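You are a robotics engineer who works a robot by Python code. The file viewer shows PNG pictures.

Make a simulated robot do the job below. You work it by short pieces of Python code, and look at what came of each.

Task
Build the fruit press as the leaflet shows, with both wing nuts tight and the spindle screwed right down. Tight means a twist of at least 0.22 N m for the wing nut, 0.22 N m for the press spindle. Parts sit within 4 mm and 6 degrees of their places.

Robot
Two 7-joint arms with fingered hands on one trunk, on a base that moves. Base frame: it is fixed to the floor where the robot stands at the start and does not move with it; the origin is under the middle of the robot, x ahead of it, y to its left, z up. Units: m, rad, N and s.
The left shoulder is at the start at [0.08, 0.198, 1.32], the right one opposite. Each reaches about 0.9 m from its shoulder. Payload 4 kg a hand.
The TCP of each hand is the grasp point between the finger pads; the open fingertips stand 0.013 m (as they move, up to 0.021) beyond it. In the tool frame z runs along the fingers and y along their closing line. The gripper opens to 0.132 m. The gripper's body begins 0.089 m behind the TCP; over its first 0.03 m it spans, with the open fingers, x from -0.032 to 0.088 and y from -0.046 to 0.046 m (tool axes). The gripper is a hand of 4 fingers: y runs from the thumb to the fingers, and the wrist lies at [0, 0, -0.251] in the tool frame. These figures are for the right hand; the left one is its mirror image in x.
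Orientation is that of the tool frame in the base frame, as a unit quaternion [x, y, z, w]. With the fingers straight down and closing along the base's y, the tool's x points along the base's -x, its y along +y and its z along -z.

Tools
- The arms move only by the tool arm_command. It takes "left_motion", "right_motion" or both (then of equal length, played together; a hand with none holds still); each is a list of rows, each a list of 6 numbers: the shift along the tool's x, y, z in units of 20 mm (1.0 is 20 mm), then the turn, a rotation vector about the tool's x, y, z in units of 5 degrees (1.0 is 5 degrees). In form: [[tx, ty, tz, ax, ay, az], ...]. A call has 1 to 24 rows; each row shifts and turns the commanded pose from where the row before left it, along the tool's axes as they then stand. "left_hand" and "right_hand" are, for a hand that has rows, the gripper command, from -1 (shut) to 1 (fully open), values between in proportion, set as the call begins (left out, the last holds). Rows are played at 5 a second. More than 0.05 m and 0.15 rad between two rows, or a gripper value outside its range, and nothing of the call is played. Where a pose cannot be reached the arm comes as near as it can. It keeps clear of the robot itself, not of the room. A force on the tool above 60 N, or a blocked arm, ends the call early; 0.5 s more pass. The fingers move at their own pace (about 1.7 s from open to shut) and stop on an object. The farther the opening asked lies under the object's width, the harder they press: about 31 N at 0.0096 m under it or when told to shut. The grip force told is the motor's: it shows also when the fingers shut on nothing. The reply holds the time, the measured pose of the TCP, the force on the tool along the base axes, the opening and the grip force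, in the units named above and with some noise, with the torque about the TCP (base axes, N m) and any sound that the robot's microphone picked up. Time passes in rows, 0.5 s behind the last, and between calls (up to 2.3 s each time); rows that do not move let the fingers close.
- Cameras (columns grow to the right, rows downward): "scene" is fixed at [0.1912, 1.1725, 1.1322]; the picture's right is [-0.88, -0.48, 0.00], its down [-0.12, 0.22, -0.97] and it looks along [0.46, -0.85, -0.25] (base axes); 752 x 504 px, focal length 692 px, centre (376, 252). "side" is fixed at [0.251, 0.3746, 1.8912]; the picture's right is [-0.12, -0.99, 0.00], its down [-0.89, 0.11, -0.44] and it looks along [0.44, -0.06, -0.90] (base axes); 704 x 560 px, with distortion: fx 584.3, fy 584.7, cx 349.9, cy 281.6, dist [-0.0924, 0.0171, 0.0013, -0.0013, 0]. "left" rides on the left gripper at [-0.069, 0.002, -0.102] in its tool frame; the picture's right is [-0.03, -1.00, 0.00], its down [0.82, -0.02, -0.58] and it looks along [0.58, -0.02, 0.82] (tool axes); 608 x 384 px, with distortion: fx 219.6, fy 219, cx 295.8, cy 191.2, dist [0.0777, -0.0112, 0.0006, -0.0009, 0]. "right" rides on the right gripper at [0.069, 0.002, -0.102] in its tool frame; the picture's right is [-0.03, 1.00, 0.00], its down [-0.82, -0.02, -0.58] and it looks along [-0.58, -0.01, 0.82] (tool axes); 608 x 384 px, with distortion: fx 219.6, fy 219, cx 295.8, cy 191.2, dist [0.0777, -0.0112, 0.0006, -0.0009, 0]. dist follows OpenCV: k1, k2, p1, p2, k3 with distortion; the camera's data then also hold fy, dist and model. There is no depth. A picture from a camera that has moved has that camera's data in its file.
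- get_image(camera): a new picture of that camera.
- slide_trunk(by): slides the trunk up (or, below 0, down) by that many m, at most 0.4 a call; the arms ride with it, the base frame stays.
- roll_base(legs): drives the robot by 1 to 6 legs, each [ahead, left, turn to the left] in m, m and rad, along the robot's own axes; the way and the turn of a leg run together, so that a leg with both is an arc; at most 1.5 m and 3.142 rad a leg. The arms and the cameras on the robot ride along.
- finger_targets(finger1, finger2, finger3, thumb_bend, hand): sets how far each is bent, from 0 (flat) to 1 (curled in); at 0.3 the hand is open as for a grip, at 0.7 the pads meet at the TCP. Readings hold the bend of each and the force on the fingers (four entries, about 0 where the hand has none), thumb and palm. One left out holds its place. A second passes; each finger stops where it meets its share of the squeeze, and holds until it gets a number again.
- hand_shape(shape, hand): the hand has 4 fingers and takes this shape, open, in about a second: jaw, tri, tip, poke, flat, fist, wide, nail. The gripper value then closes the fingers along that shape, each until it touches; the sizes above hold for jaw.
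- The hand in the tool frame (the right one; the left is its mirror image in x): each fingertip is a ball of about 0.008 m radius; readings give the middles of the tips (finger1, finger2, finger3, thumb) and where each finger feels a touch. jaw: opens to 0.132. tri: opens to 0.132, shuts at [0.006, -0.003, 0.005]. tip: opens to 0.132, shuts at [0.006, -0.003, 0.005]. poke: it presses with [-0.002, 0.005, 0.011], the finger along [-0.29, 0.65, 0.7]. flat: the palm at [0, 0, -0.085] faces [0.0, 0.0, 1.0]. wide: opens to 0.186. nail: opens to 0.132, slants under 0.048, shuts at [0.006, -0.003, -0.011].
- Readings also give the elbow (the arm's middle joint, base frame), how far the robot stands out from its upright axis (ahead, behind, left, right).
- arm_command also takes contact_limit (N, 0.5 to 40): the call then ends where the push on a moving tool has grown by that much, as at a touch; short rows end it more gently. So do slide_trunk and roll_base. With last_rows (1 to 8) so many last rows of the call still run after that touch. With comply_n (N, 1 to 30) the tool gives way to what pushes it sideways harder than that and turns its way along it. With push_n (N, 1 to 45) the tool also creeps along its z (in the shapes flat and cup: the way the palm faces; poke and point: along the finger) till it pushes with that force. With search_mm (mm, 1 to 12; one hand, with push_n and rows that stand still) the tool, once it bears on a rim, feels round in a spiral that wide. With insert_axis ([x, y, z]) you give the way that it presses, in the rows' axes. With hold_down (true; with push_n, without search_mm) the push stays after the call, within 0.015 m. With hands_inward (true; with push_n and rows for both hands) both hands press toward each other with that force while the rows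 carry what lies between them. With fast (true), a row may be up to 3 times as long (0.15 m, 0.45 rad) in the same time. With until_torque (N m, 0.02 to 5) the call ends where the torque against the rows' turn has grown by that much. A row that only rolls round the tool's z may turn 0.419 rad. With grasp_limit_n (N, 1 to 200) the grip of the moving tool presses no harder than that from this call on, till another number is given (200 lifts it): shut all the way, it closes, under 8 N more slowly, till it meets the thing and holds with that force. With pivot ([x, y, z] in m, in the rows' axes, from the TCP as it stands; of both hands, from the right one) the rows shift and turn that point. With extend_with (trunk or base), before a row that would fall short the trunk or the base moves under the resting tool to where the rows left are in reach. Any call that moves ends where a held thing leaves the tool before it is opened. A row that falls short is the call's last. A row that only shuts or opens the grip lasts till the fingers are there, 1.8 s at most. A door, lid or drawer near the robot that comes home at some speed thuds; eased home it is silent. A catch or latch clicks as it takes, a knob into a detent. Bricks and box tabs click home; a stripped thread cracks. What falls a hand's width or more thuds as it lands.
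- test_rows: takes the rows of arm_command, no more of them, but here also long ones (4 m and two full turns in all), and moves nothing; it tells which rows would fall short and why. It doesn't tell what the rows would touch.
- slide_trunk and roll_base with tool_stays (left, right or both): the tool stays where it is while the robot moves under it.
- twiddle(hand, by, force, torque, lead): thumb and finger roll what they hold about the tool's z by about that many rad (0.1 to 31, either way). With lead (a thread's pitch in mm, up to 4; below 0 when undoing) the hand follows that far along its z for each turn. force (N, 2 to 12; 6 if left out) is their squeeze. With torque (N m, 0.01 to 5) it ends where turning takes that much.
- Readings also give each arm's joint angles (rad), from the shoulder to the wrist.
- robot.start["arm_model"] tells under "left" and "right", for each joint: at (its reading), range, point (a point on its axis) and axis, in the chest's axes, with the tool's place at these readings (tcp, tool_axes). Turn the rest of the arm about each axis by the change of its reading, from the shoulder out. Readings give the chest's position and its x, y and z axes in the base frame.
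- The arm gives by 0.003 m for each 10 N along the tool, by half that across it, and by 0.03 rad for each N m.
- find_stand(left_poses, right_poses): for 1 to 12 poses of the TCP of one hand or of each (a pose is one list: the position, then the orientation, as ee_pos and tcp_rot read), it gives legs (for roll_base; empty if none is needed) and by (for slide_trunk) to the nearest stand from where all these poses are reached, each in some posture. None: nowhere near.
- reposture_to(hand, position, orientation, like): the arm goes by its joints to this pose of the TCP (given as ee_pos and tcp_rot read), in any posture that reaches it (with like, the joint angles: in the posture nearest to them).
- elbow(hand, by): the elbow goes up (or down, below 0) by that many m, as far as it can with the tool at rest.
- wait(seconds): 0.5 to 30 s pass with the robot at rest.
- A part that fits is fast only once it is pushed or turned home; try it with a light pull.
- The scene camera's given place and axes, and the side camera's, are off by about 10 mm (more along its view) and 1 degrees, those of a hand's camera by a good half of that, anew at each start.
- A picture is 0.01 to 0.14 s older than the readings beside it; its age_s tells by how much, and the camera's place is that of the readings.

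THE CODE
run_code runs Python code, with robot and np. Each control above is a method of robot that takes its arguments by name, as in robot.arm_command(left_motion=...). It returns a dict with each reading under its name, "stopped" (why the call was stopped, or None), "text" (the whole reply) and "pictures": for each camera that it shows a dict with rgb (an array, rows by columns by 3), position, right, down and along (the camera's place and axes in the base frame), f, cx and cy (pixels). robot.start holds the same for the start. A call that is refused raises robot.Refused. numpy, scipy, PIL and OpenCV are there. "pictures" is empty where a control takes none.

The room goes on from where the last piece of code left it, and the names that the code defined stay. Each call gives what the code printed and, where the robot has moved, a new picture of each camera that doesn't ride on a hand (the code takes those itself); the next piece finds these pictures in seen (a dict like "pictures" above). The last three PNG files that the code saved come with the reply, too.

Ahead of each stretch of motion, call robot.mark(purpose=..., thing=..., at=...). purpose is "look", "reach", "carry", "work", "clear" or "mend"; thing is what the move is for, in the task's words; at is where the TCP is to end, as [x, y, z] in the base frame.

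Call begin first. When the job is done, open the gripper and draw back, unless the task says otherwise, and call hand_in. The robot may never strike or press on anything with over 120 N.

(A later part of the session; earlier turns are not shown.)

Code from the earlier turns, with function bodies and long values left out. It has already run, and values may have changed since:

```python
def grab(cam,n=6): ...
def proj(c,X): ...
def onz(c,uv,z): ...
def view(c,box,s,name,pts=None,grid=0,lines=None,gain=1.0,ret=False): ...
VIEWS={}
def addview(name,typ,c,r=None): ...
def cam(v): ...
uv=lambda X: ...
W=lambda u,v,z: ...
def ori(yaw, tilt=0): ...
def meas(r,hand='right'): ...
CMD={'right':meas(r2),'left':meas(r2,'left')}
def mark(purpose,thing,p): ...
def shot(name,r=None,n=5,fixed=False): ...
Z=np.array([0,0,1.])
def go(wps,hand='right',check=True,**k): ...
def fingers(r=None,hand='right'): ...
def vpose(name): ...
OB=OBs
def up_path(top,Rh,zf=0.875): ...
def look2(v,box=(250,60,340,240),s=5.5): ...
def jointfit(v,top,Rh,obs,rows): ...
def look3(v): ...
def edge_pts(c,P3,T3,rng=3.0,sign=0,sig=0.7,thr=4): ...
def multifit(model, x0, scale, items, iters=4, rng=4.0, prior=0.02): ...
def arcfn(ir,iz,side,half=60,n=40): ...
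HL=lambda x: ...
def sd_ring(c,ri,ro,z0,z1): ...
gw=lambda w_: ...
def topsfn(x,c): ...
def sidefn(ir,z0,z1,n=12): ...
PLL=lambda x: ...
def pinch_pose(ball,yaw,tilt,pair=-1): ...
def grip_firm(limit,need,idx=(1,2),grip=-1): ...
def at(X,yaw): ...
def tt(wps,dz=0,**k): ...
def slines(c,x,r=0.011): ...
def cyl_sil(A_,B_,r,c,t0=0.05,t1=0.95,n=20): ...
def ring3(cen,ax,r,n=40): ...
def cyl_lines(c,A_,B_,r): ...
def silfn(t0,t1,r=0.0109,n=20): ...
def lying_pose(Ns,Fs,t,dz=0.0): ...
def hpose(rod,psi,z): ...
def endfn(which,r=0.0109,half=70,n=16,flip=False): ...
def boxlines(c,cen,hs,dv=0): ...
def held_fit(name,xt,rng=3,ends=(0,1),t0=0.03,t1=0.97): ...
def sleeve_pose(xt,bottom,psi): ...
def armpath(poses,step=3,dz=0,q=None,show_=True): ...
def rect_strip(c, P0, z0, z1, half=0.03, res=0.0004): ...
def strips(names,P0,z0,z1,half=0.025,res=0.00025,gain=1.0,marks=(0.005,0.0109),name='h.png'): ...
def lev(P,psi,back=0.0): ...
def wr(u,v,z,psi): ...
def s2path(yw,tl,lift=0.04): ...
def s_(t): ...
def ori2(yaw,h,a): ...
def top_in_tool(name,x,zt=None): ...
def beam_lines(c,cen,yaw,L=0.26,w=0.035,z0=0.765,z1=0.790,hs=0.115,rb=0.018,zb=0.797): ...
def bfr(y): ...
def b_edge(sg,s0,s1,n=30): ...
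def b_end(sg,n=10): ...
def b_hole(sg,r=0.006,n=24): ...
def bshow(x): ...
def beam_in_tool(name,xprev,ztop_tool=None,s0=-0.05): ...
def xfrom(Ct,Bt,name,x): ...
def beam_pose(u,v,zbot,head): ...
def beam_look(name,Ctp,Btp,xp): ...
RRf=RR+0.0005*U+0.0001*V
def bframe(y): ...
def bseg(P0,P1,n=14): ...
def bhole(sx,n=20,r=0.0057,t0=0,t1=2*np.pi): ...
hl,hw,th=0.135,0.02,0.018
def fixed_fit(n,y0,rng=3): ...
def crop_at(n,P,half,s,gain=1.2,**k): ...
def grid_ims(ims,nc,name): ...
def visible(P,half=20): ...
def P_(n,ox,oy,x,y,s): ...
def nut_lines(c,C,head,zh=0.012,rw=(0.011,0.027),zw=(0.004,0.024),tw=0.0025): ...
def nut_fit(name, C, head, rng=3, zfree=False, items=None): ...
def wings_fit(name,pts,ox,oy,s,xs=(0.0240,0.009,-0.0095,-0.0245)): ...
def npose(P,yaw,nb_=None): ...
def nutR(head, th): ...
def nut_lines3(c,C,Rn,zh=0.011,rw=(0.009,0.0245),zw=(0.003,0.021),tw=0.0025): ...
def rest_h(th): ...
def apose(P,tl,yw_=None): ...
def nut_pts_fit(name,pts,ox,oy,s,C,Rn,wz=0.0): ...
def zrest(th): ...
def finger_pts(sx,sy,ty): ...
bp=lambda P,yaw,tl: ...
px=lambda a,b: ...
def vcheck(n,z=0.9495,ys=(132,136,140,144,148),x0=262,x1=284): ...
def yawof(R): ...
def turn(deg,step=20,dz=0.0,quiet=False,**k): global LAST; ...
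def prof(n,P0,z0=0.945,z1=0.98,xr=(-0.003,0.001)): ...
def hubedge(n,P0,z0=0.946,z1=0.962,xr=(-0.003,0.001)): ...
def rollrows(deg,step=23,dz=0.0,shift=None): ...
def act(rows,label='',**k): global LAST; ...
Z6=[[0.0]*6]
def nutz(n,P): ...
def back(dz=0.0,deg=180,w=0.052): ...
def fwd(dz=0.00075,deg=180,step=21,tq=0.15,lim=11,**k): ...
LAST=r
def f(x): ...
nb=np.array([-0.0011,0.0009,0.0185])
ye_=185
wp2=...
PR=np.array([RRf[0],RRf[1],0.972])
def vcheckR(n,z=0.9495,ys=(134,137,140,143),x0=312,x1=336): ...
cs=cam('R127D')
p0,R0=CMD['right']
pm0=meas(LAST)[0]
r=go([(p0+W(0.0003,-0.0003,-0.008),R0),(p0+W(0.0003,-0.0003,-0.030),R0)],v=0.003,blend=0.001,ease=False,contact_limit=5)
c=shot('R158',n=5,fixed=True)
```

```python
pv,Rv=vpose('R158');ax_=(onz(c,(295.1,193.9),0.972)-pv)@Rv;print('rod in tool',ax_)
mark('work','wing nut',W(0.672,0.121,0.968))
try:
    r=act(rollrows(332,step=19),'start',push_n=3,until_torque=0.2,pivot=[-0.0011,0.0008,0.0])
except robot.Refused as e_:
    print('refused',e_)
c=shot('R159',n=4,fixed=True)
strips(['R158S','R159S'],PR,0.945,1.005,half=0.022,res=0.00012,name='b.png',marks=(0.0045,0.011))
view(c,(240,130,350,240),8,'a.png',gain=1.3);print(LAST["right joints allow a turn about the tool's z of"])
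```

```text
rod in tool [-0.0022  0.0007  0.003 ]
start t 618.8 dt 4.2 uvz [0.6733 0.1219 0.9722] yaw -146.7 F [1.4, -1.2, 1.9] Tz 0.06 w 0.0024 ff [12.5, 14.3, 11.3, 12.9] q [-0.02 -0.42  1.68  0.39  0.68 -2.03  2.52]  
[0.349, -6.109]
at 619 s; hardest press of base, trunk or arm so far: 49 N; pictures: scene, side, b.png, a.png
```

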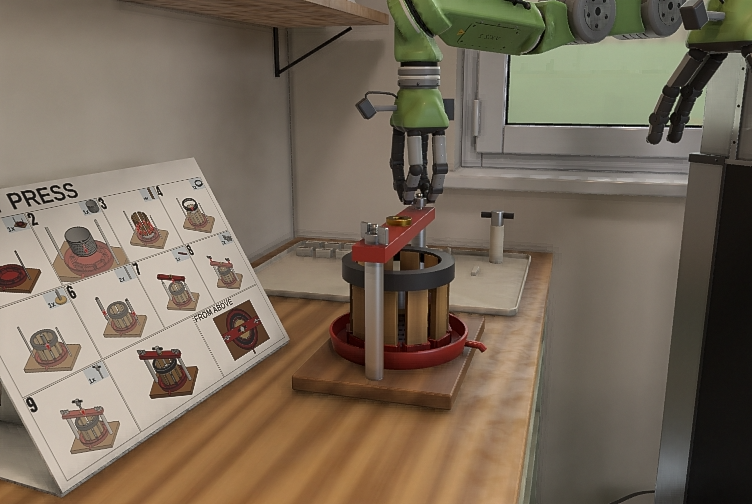

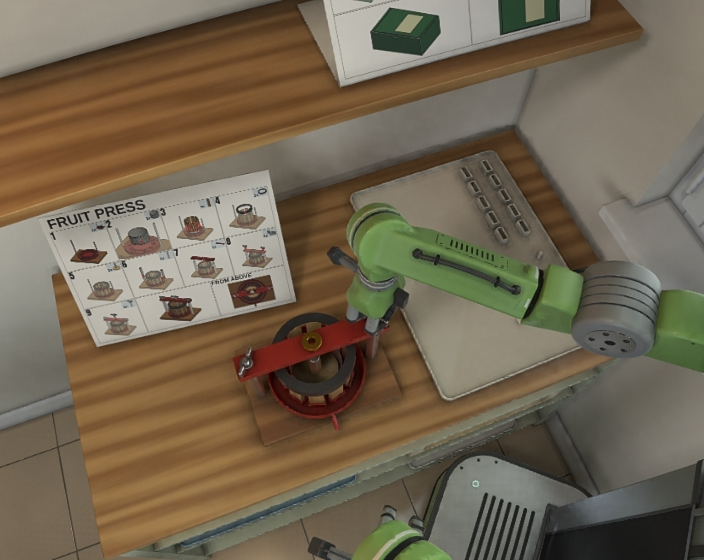

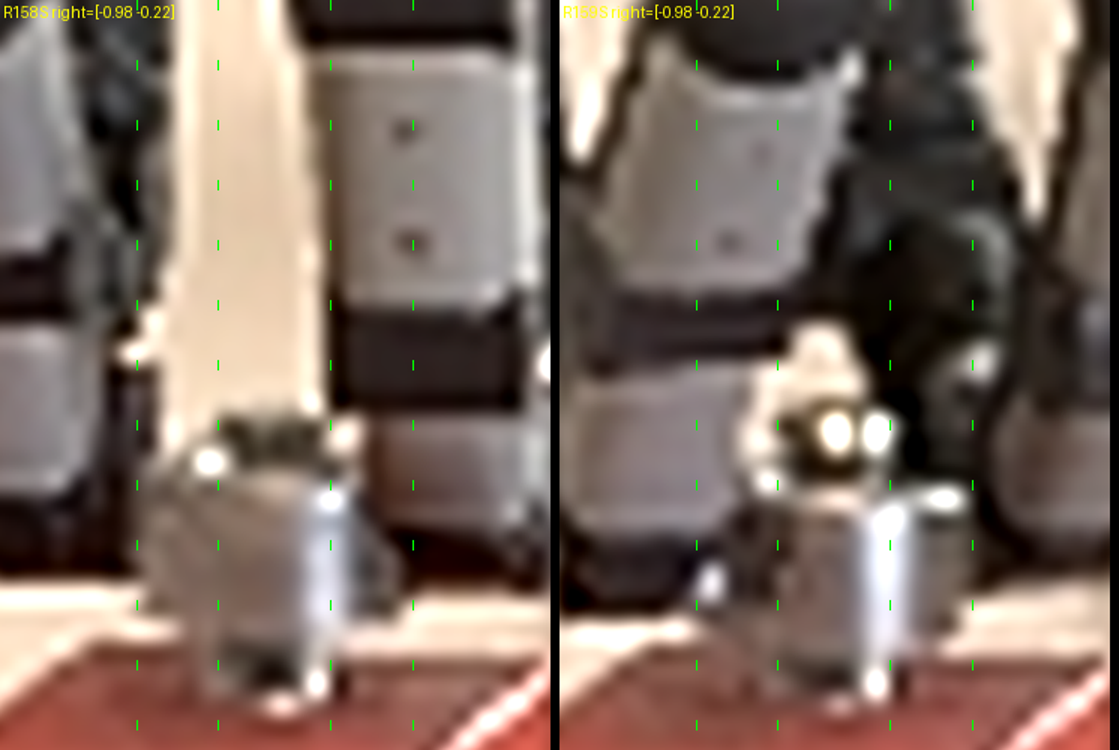

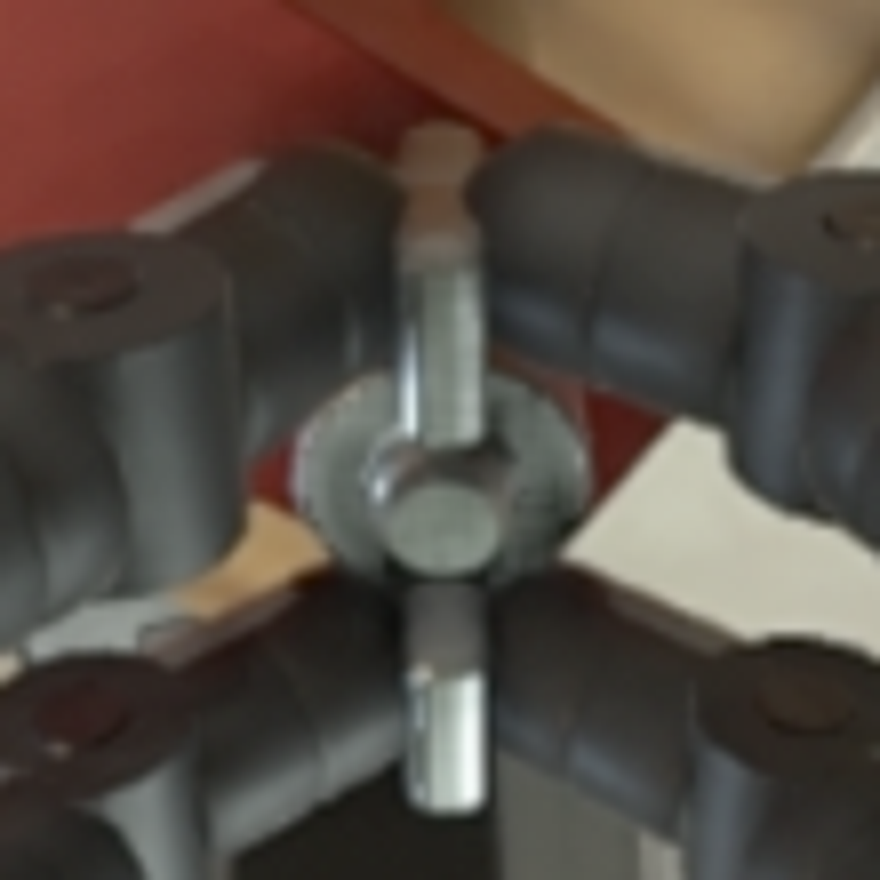

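```python
r=act(Z6+rollrows(-180,dz=-0.002),'back',right_hand=gw(0.052),pivot=[-0.0006,0.0004,0.0])
c=shot('R160',n=3)
r=fwd()
for i in range(2):
    if r['stopped']: break
    r=back();r=fwd()
c=shot('R161',n=4,fixed=True)
strips(['R159S','R161S'],PR,0.945,1.005,half=0.022,res=0.00012,name='b.png',marks=(0.0045,0.011))
grid_ims([view(cam(n),(240,130,350,240),6,None,gain=1.3,ret=True) for n in ('R160','R161')],2,'a.png')
```

```text
back t 622.5 dt 3.7 uvz [0.6712 0.1223 0.9738] yaw 33.6 F [-0.6, -0.4, -0.2] Tz -0.03 w 0.0522 ff [0.0, 0.0, 0.0, 0.0] q [-0.03 -0.29  1.18  0.98  0.91 -2.4  -0.4 ]  
fwd  t 626.7 dt 4.2 uvz [0.6722 0.1195 0.9728] yaw -146.8 F [0.8, -5.4, -0.3] Tz 0.08 w 0.0052 ff [9.8, 10.4, 7.2, 8.8] q [-0.03 -0.39  1.5   0.62  0.76 -2.18  2.6 ]  
back t 631.6 dt 4.9 uvz [0.6716 0.1208 0.9728] yaw 33.5 F [1.4, 0.4, -0.9] Tz 0.0 w 0.0519 ff [0.0, 0.0, 0.0, 0.0] q [-0.03 -0.23  1.04  1.1   0.98 -2.49 -0.33]  
fwd  t 636.0 dt 4.4 uvz [0.6719 0.1202 0.9708] yaw -146.5 F [2.0, -3.5, -0.5] Tz 0.03 w 0.0041 ff [9.9, 10.9, 8.5, 9.2] q [-0.03 -0.4   1.52  0.61  0.74 -2.15  2.59]  
back t 639.9 dt 3.9 uvz [0.6726 0.1199 0.9715] yaw 33.3 F [0.2, 0.4, 0.3] Tz -0.02 w 0.0521 ff [0.0, 0.0, 0.0, 0.1] q [-0.02 -0.22  1.03  1.12  0.98 -2.49 -0.33]  
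fwd  t 644.3 dt 4.4 uvz [0.6714 0.1197 0.9697] yaw -146.9 F [0.3, -4.1, -0.2] Tz 0.02 w 0.0022 ff [10.9, 11.0, 9.9, 10.0] q [-0.03 -0.4   1.48  0.65  0.74 -2.15  2.6 ]
at 644 s; hardest press of base, trunk or arm so far: 49 N; pictures: scene, side, b.png, a.png
```

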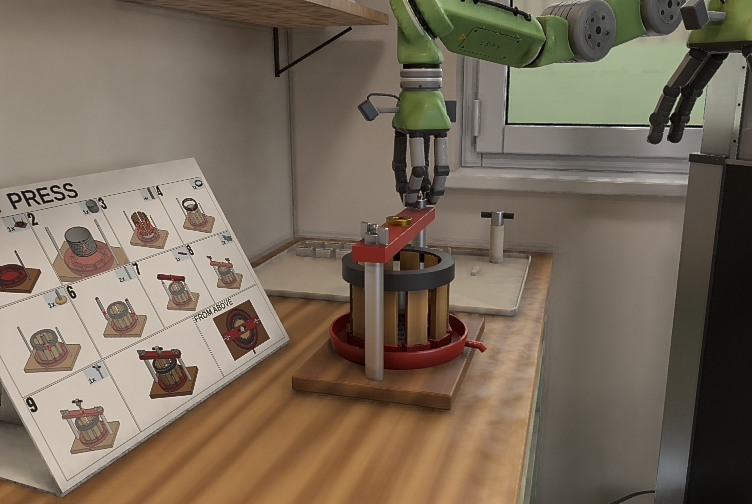

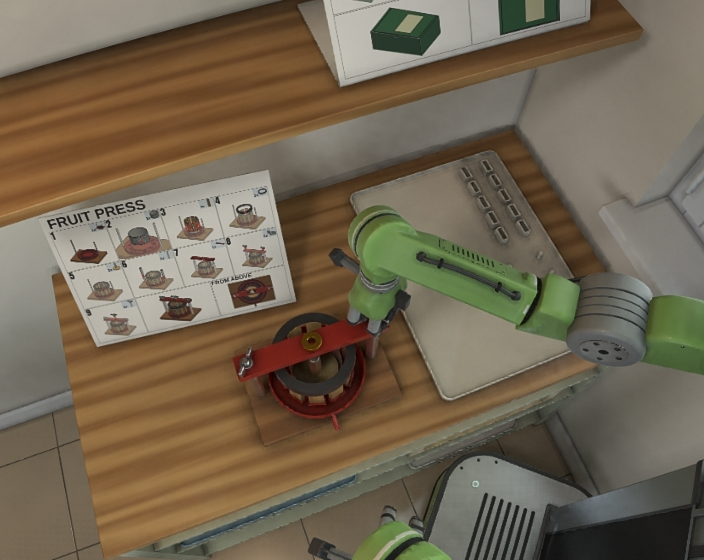

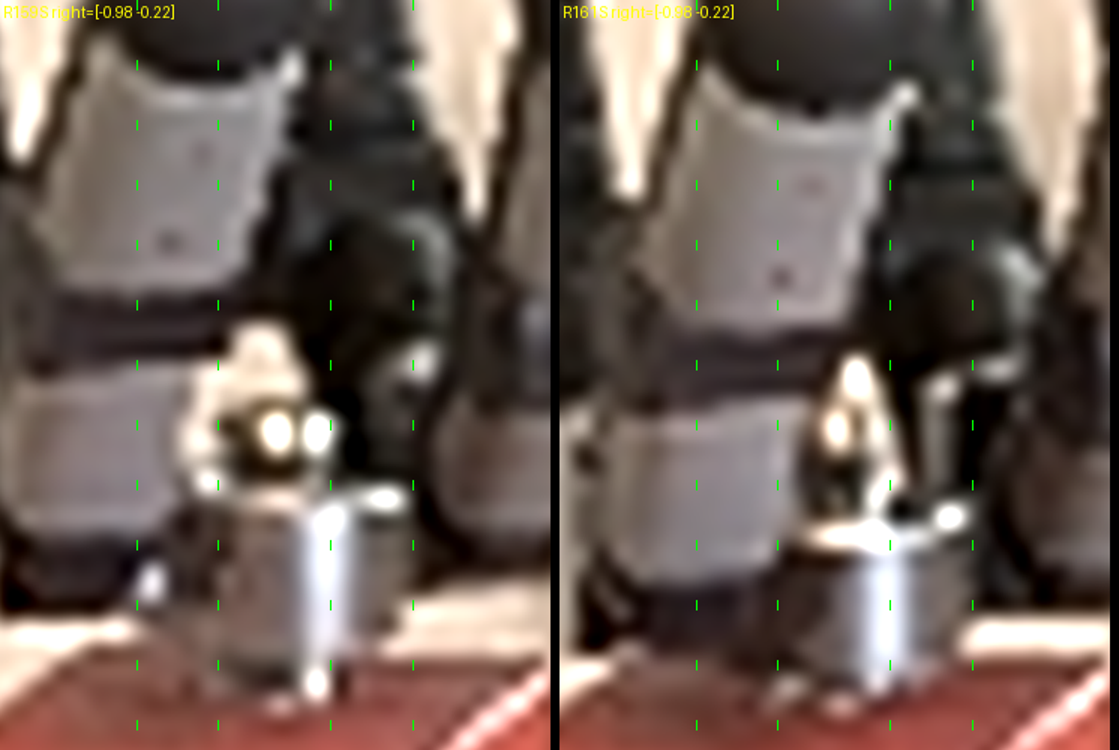

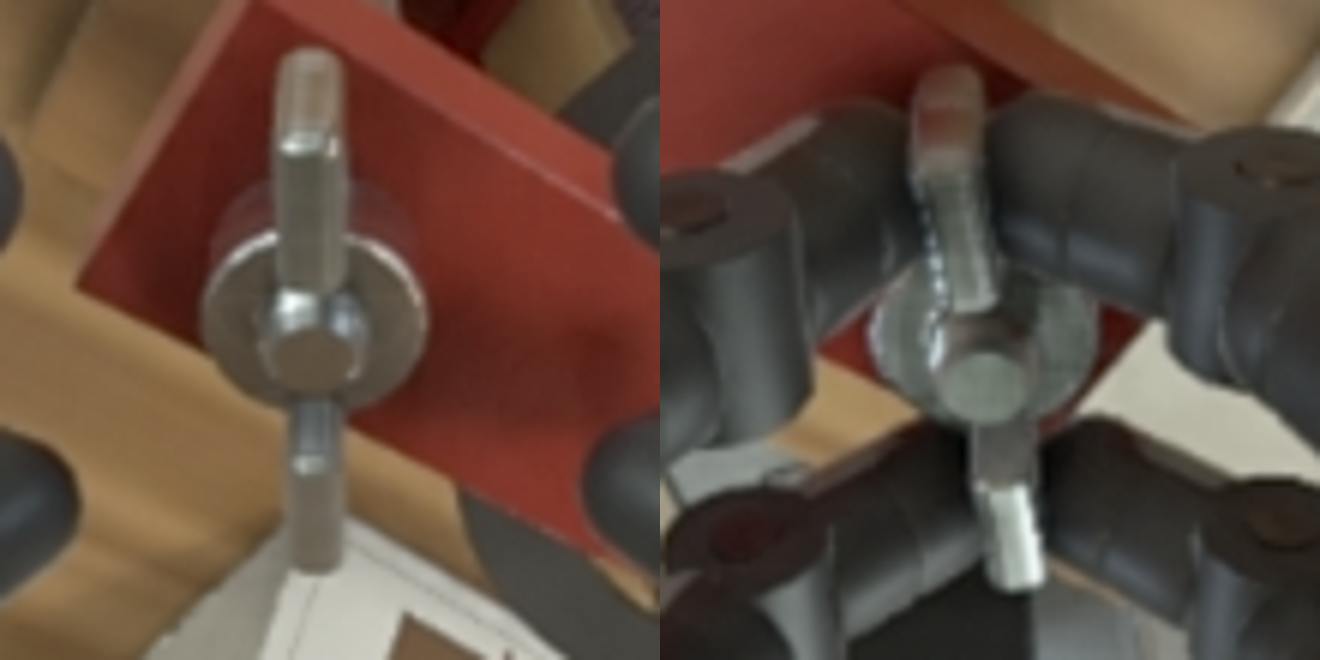

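```python
def lag(r=None):
    t=np.array((r or LAST)['right_fingertips']);return float(np.degrees(np.arctan2((t[1,1]+t[2,1])/2-(t[0,1]+t[3,1])/2,0.036)))
for i,st in enumerate((21,21,18)):
    a=lag();print('lag',round(a,1));a=float(np.clip(a,0,10)) if a>3 else 0.0
    r=back(deg=180+a);r=fwd(deg=180+a,step=st)
    if r['stopped']: break
c=shot('R162',n=4,fixed=True);print(lag())
strips(['R161S','R162S'],PR,0.945,1.005,half=0.022,res=0.00012,name='b.png',marks=(0.0045,0.011))
view(c,(240,130,350,240),6,'a.png',gain=1.3)
```

```text
lag 8.0
back t 648.2 dt 3.9 uvz [0.6719 0.1203 0.9717] yaw 41.7 F [0.3, -0.3, -0.1] Tz 0.0 w 0.0516 ff [0.0, 0.0, 0.0, 0.1] q [-0.03 -0.23  1.04  1.1   0.96 -2.48 -0.48]  
fwd  t 652.4 dt 4.2 uvz [0.6712 0.1203 0.9708] yaw -146.7 F [-0.2, -4.7, -0.7] Tz 0.03 w 0.0013 ff [10.8, 11.2, 9.1, 10.4] q [-0.02 -0.4   1.51  0.62  0.75 -2.15  2.59]  
lag -0.2
back t 656.4 dt 4.0 uvz [0.6705 0.1207 0.9703] yaw 33.6 F [-0.3, -0.3, 0.1] Tz 0.02 w 0.051 ff [0.1, 0.0, 0.0, 0.0] q [-0.02 -0.24  1.05  1.1   0.96 -2.47 -0.35]  
fwd  t 660.5 dt 4.1 uvz [0.6716 0.1203 0.9695] yaw -146.8 F [-1.1, -2.7, 0.2] Tz 0.06 w 0.0007 ff [10.4, 11.4, 8.7, 11.1] q [-0.02 -0.4   1.5   0.63  0.74 -2.15  2.59]  
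lag -4.8
back t 664.2 dt 3.7 uvz [0.6727 0.1207 0.9693] yaw 33.5 F [0.2, -0.1, -0.1] Tz 0.0 w 0.0514 ff [0.0, 0.1, 0.0, 0.0] q [-0.02 -0.24  1.06  1.09  0.96 -2.46 -0.35]  
fwd  t 668.4 dt 4.2 uvz [0.6706 0.1207 0.9677] yaw -146.7 F [0.7, -5.8, 0.8] Tz 0.05 w 0.0002 ff [12.9, 12.0, 8.2, 12.2] q [-0.03 -0.4   1.52  0.6   0.73 -2.13  2.58]  
-3.814074834290355
at 668 s; hardest press of base, trunk or arm so far: 49 N; pictures: scene, side, b.png, a.png
```

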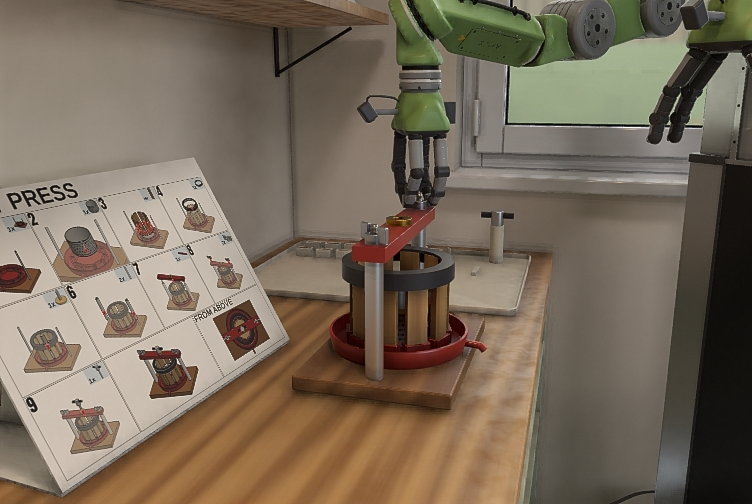

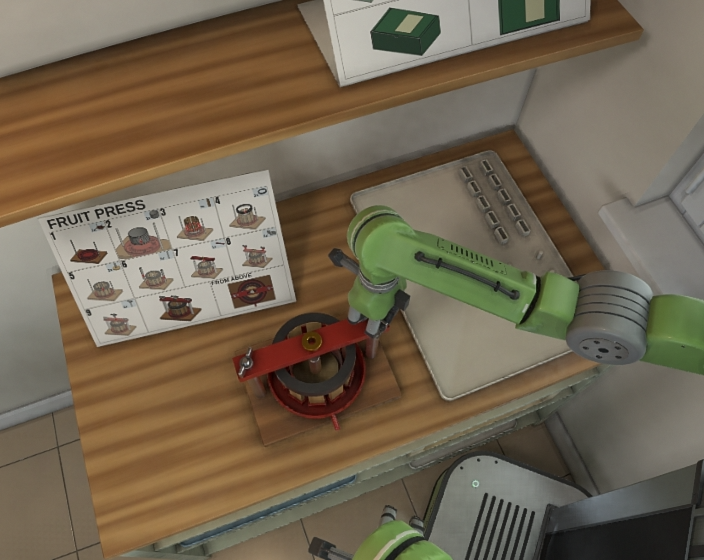

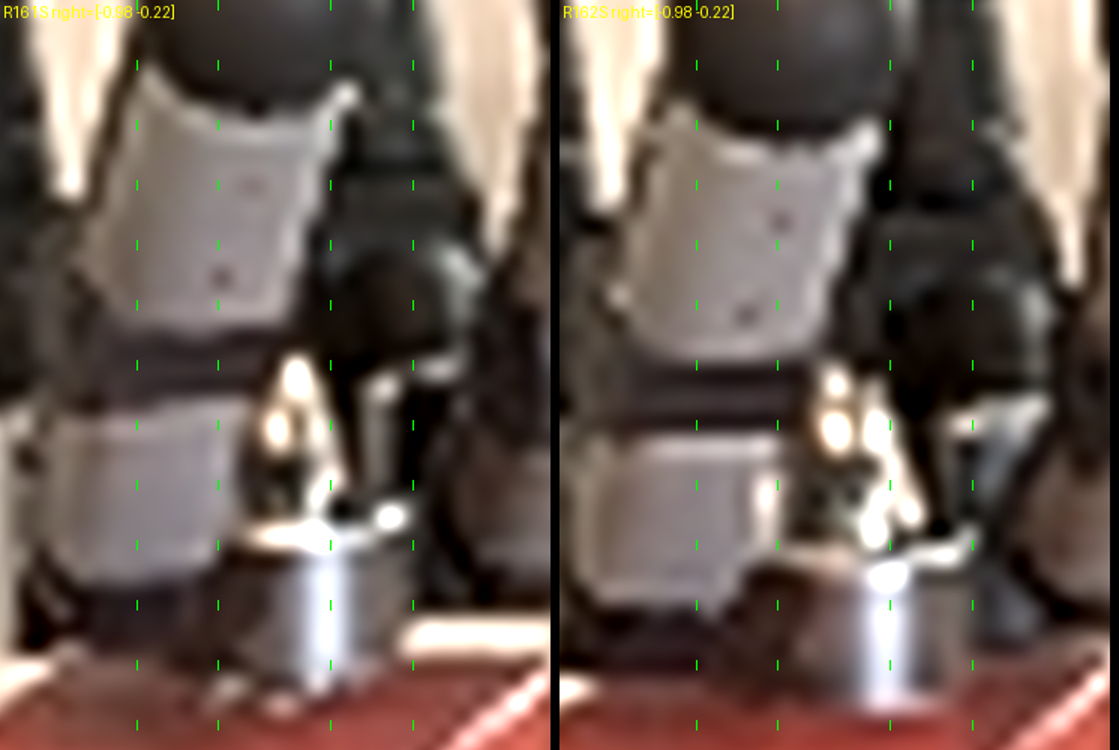

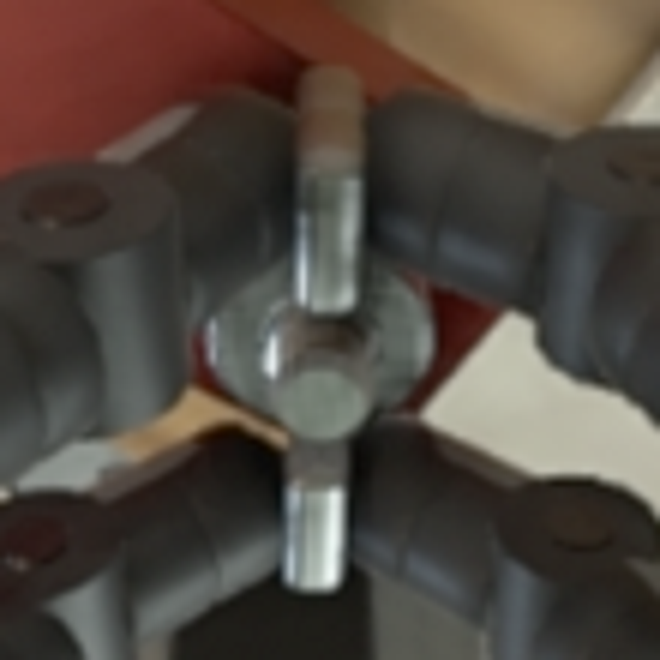

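```python
for i in range(3):
    r=back(dz=-0.0004)
    r=fwd(step=11,tq=0.14,dz=0.0005)
    if r['stopped']: break
c=shot('R163',n=4,fixed=True);print(lag())
strips(['R162S','R163S'],PR,0.945,1.005,half=0.022,res=0.00012,name='b.png',marks=(0.0045,0.011))
view(c,(240,130,350,240),6,'a.png',gain=1.3);fingers()
```

```text
back t 673.5 dt 5.1 uvz [0.6715 0.1208 0.9686] yaw 33.4 F [1.1, 0.2, -0.8] Tz -0.01 w 0.0514 ff [0.0, 0.1, 0.1, 0.0] q [-0.03 -0.24  1.06  1.1   0.96 -2.46 -0.35]  
fwd  t 677.7 dt 4.2 uvz [0.6712 0.121  0.9685] yaw -56.5 F [2.1, -1.7, 0.1] Tz -0.02 w 0.0025 ff [10.2, 8.6, 9.1, 10.6] q [-0.02 -0.34  1.31  0.84  0.83 -2.29  1.1 ] stopped in row 11 (right hand): the torque grew by the amount asked; the commanded pose is now the measured one 
-0.47745377730957794
  bend [0.7, 0.7, 0.7, 0.69] forces [10.2, 8.6, 9.1, 0.0, 10.6, 0.0] tips [[0.0183, 0.0081, 0.0052], [-0.0175, 0.0076, 0.0046], [-0.0176, -0.0085, 0.0053], [0.0185, -0.0084, 0.0051]] touch [[0.0185, 0.0019, 0.005], [-0.0181, 0.0026, 0.0057], [-0.0183, -0.004, 0.0052], [0.0186, -0.0043, 0.0048]]
at 678 s; hardest press of base, trunk or arm so far: 49 N; pictures: scene, side, b.png, a.png
```

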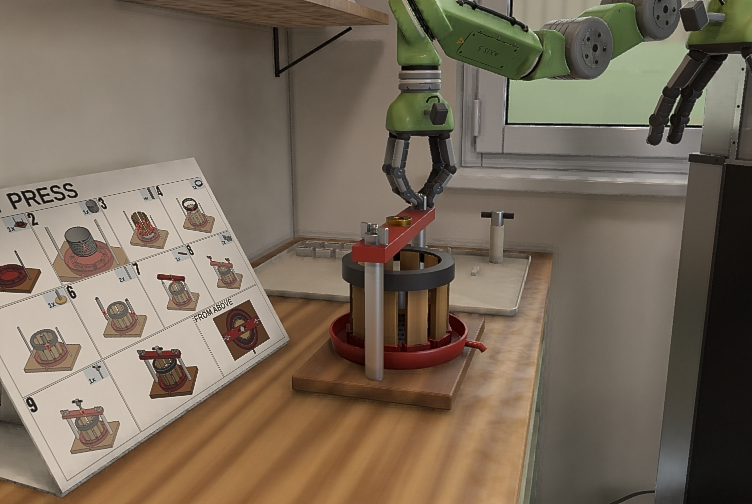

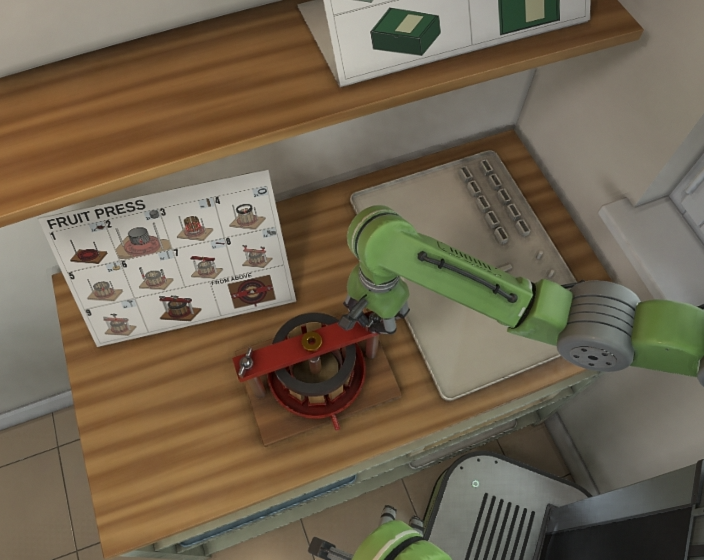

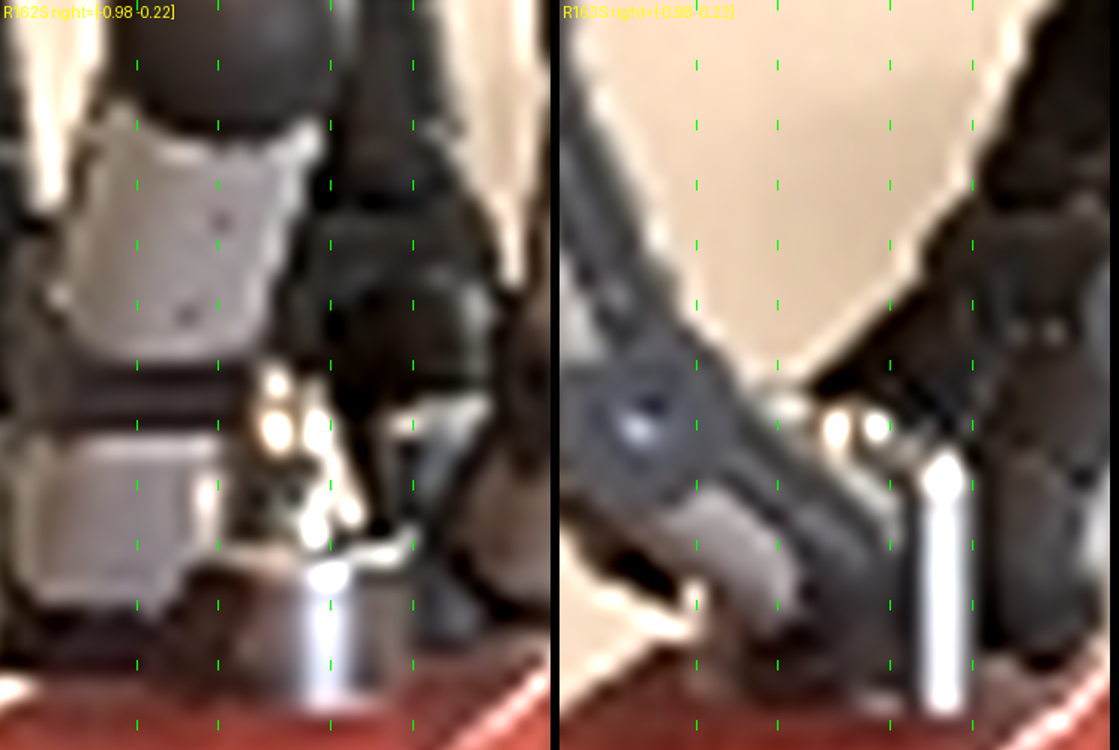

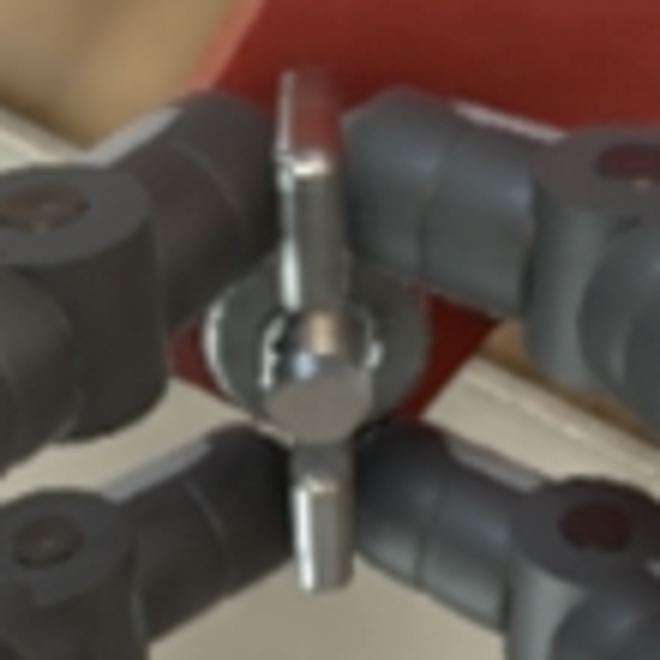

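```python
r=act(Z6+[[0,0,0,0,0,2.2/5]]*22,'tight',right_hand=-1,until_torque=0.35,grasp_limit_n=22);print(lag(),r['right_wrist_torque'])
if r['stopped'] and 'torque' in r['stopped']:
    r=act([[0,0,0,0,0,1.0/5]]*3+Z6*2,'check');print(lag(),r['right_wrist_torque'])
c=shot('R164',n=4,fixed=True)
grid_ims([view(cam(n),(230,120,370,250),5,None,gain=1.3,ret=True) for n in ('R163','R164')],2,'a.png')
```

```text
tight t 680.8 dt 3.1 uvz [0.6707 0.1208 0.9682] yaw -69.7 F [1.0, -1.1, 0.1] Tz 0.18 w 0.0023 ff [19.1, 21.9, 17.5, 23.5] q [-0.02 -0.36  1.35  0.8   0.82 -2.26  1.31] stopped in row 8 (right hand): the torque grew by the amount asked; the commanded pose is now the measured one 
1.2730300200567117 [0.03, -0.01, 0.18]
check t 682.0 dt 1.2 uvz [0.6708 0.1207 0.9682] yaw -72.0 F [1.0, -0.9, 0.7] Tz 0.39 w 0.0024 ff [17.1, 23.8, 15.6, 25.0] q [-0.02 -0.36  1.36  0.79  0.82 -2.26  1.35]  
2.1475854282985036 [0.01, -0.01, 0.39]
at 682 s; hardest press of base, trunk or arm so far: 49 N; pictures: scene, side, a.png
```

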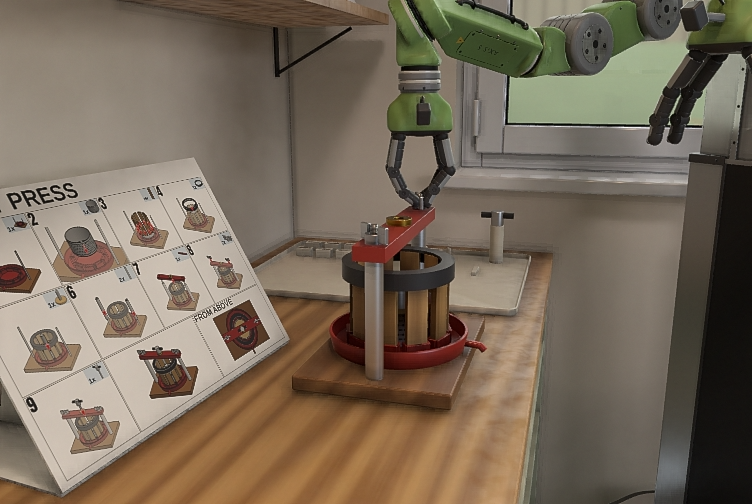

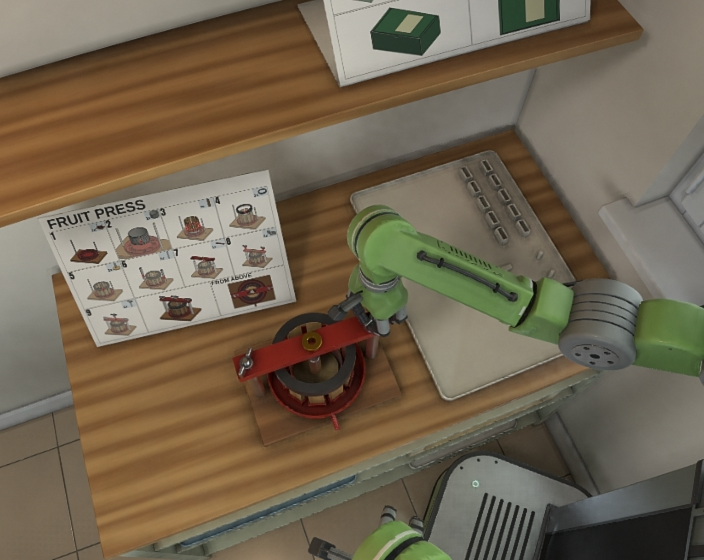

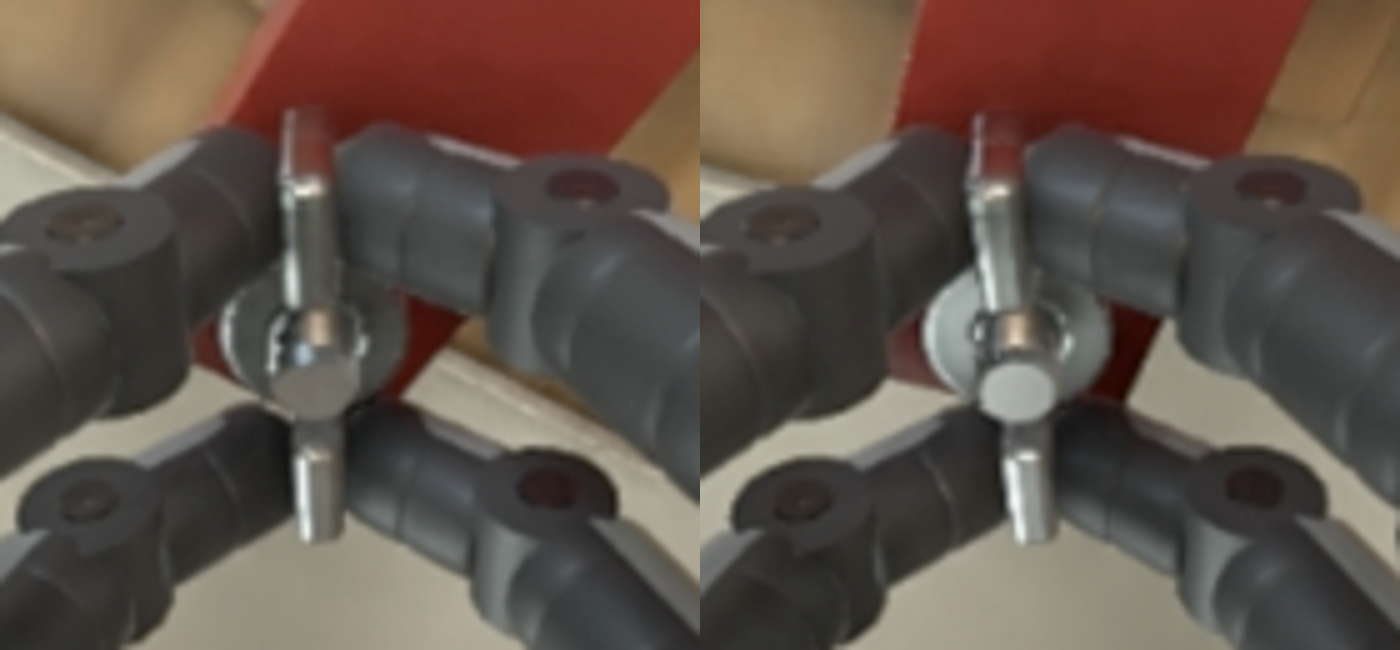

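```python
SP=W(0.6024,-0.3143,0.870)
addview('S9','scene',grab('scene',12)[0],LAST)
strips(['S9'],SP,0.755,0.885,half=0.045,res=0.0002,name='a.png',marks=(0.007,0.012,0.032))
view(cam('S9'),(20,355,215,465),7,'b.png',gain=1.0)
vis=[n for n in VIEWS if VIEWS[n][0]=='side']
print(vis[:8],len(vis))
grid_ims([crop_at('R134D',SP-0.03*Z,32,10),crop_at(vis[0],SP-0.03*Z,32,10)],2,'c.png')
```

```text
['D0', 'R3D', 'D4', 'R7D', 'R9D', 'R10D', 'R11D', 'R14D'] 100
at 682 s; hardest press of base, trunk or arm so far: 49 N; pictures: a.png, b.png, c.png
```

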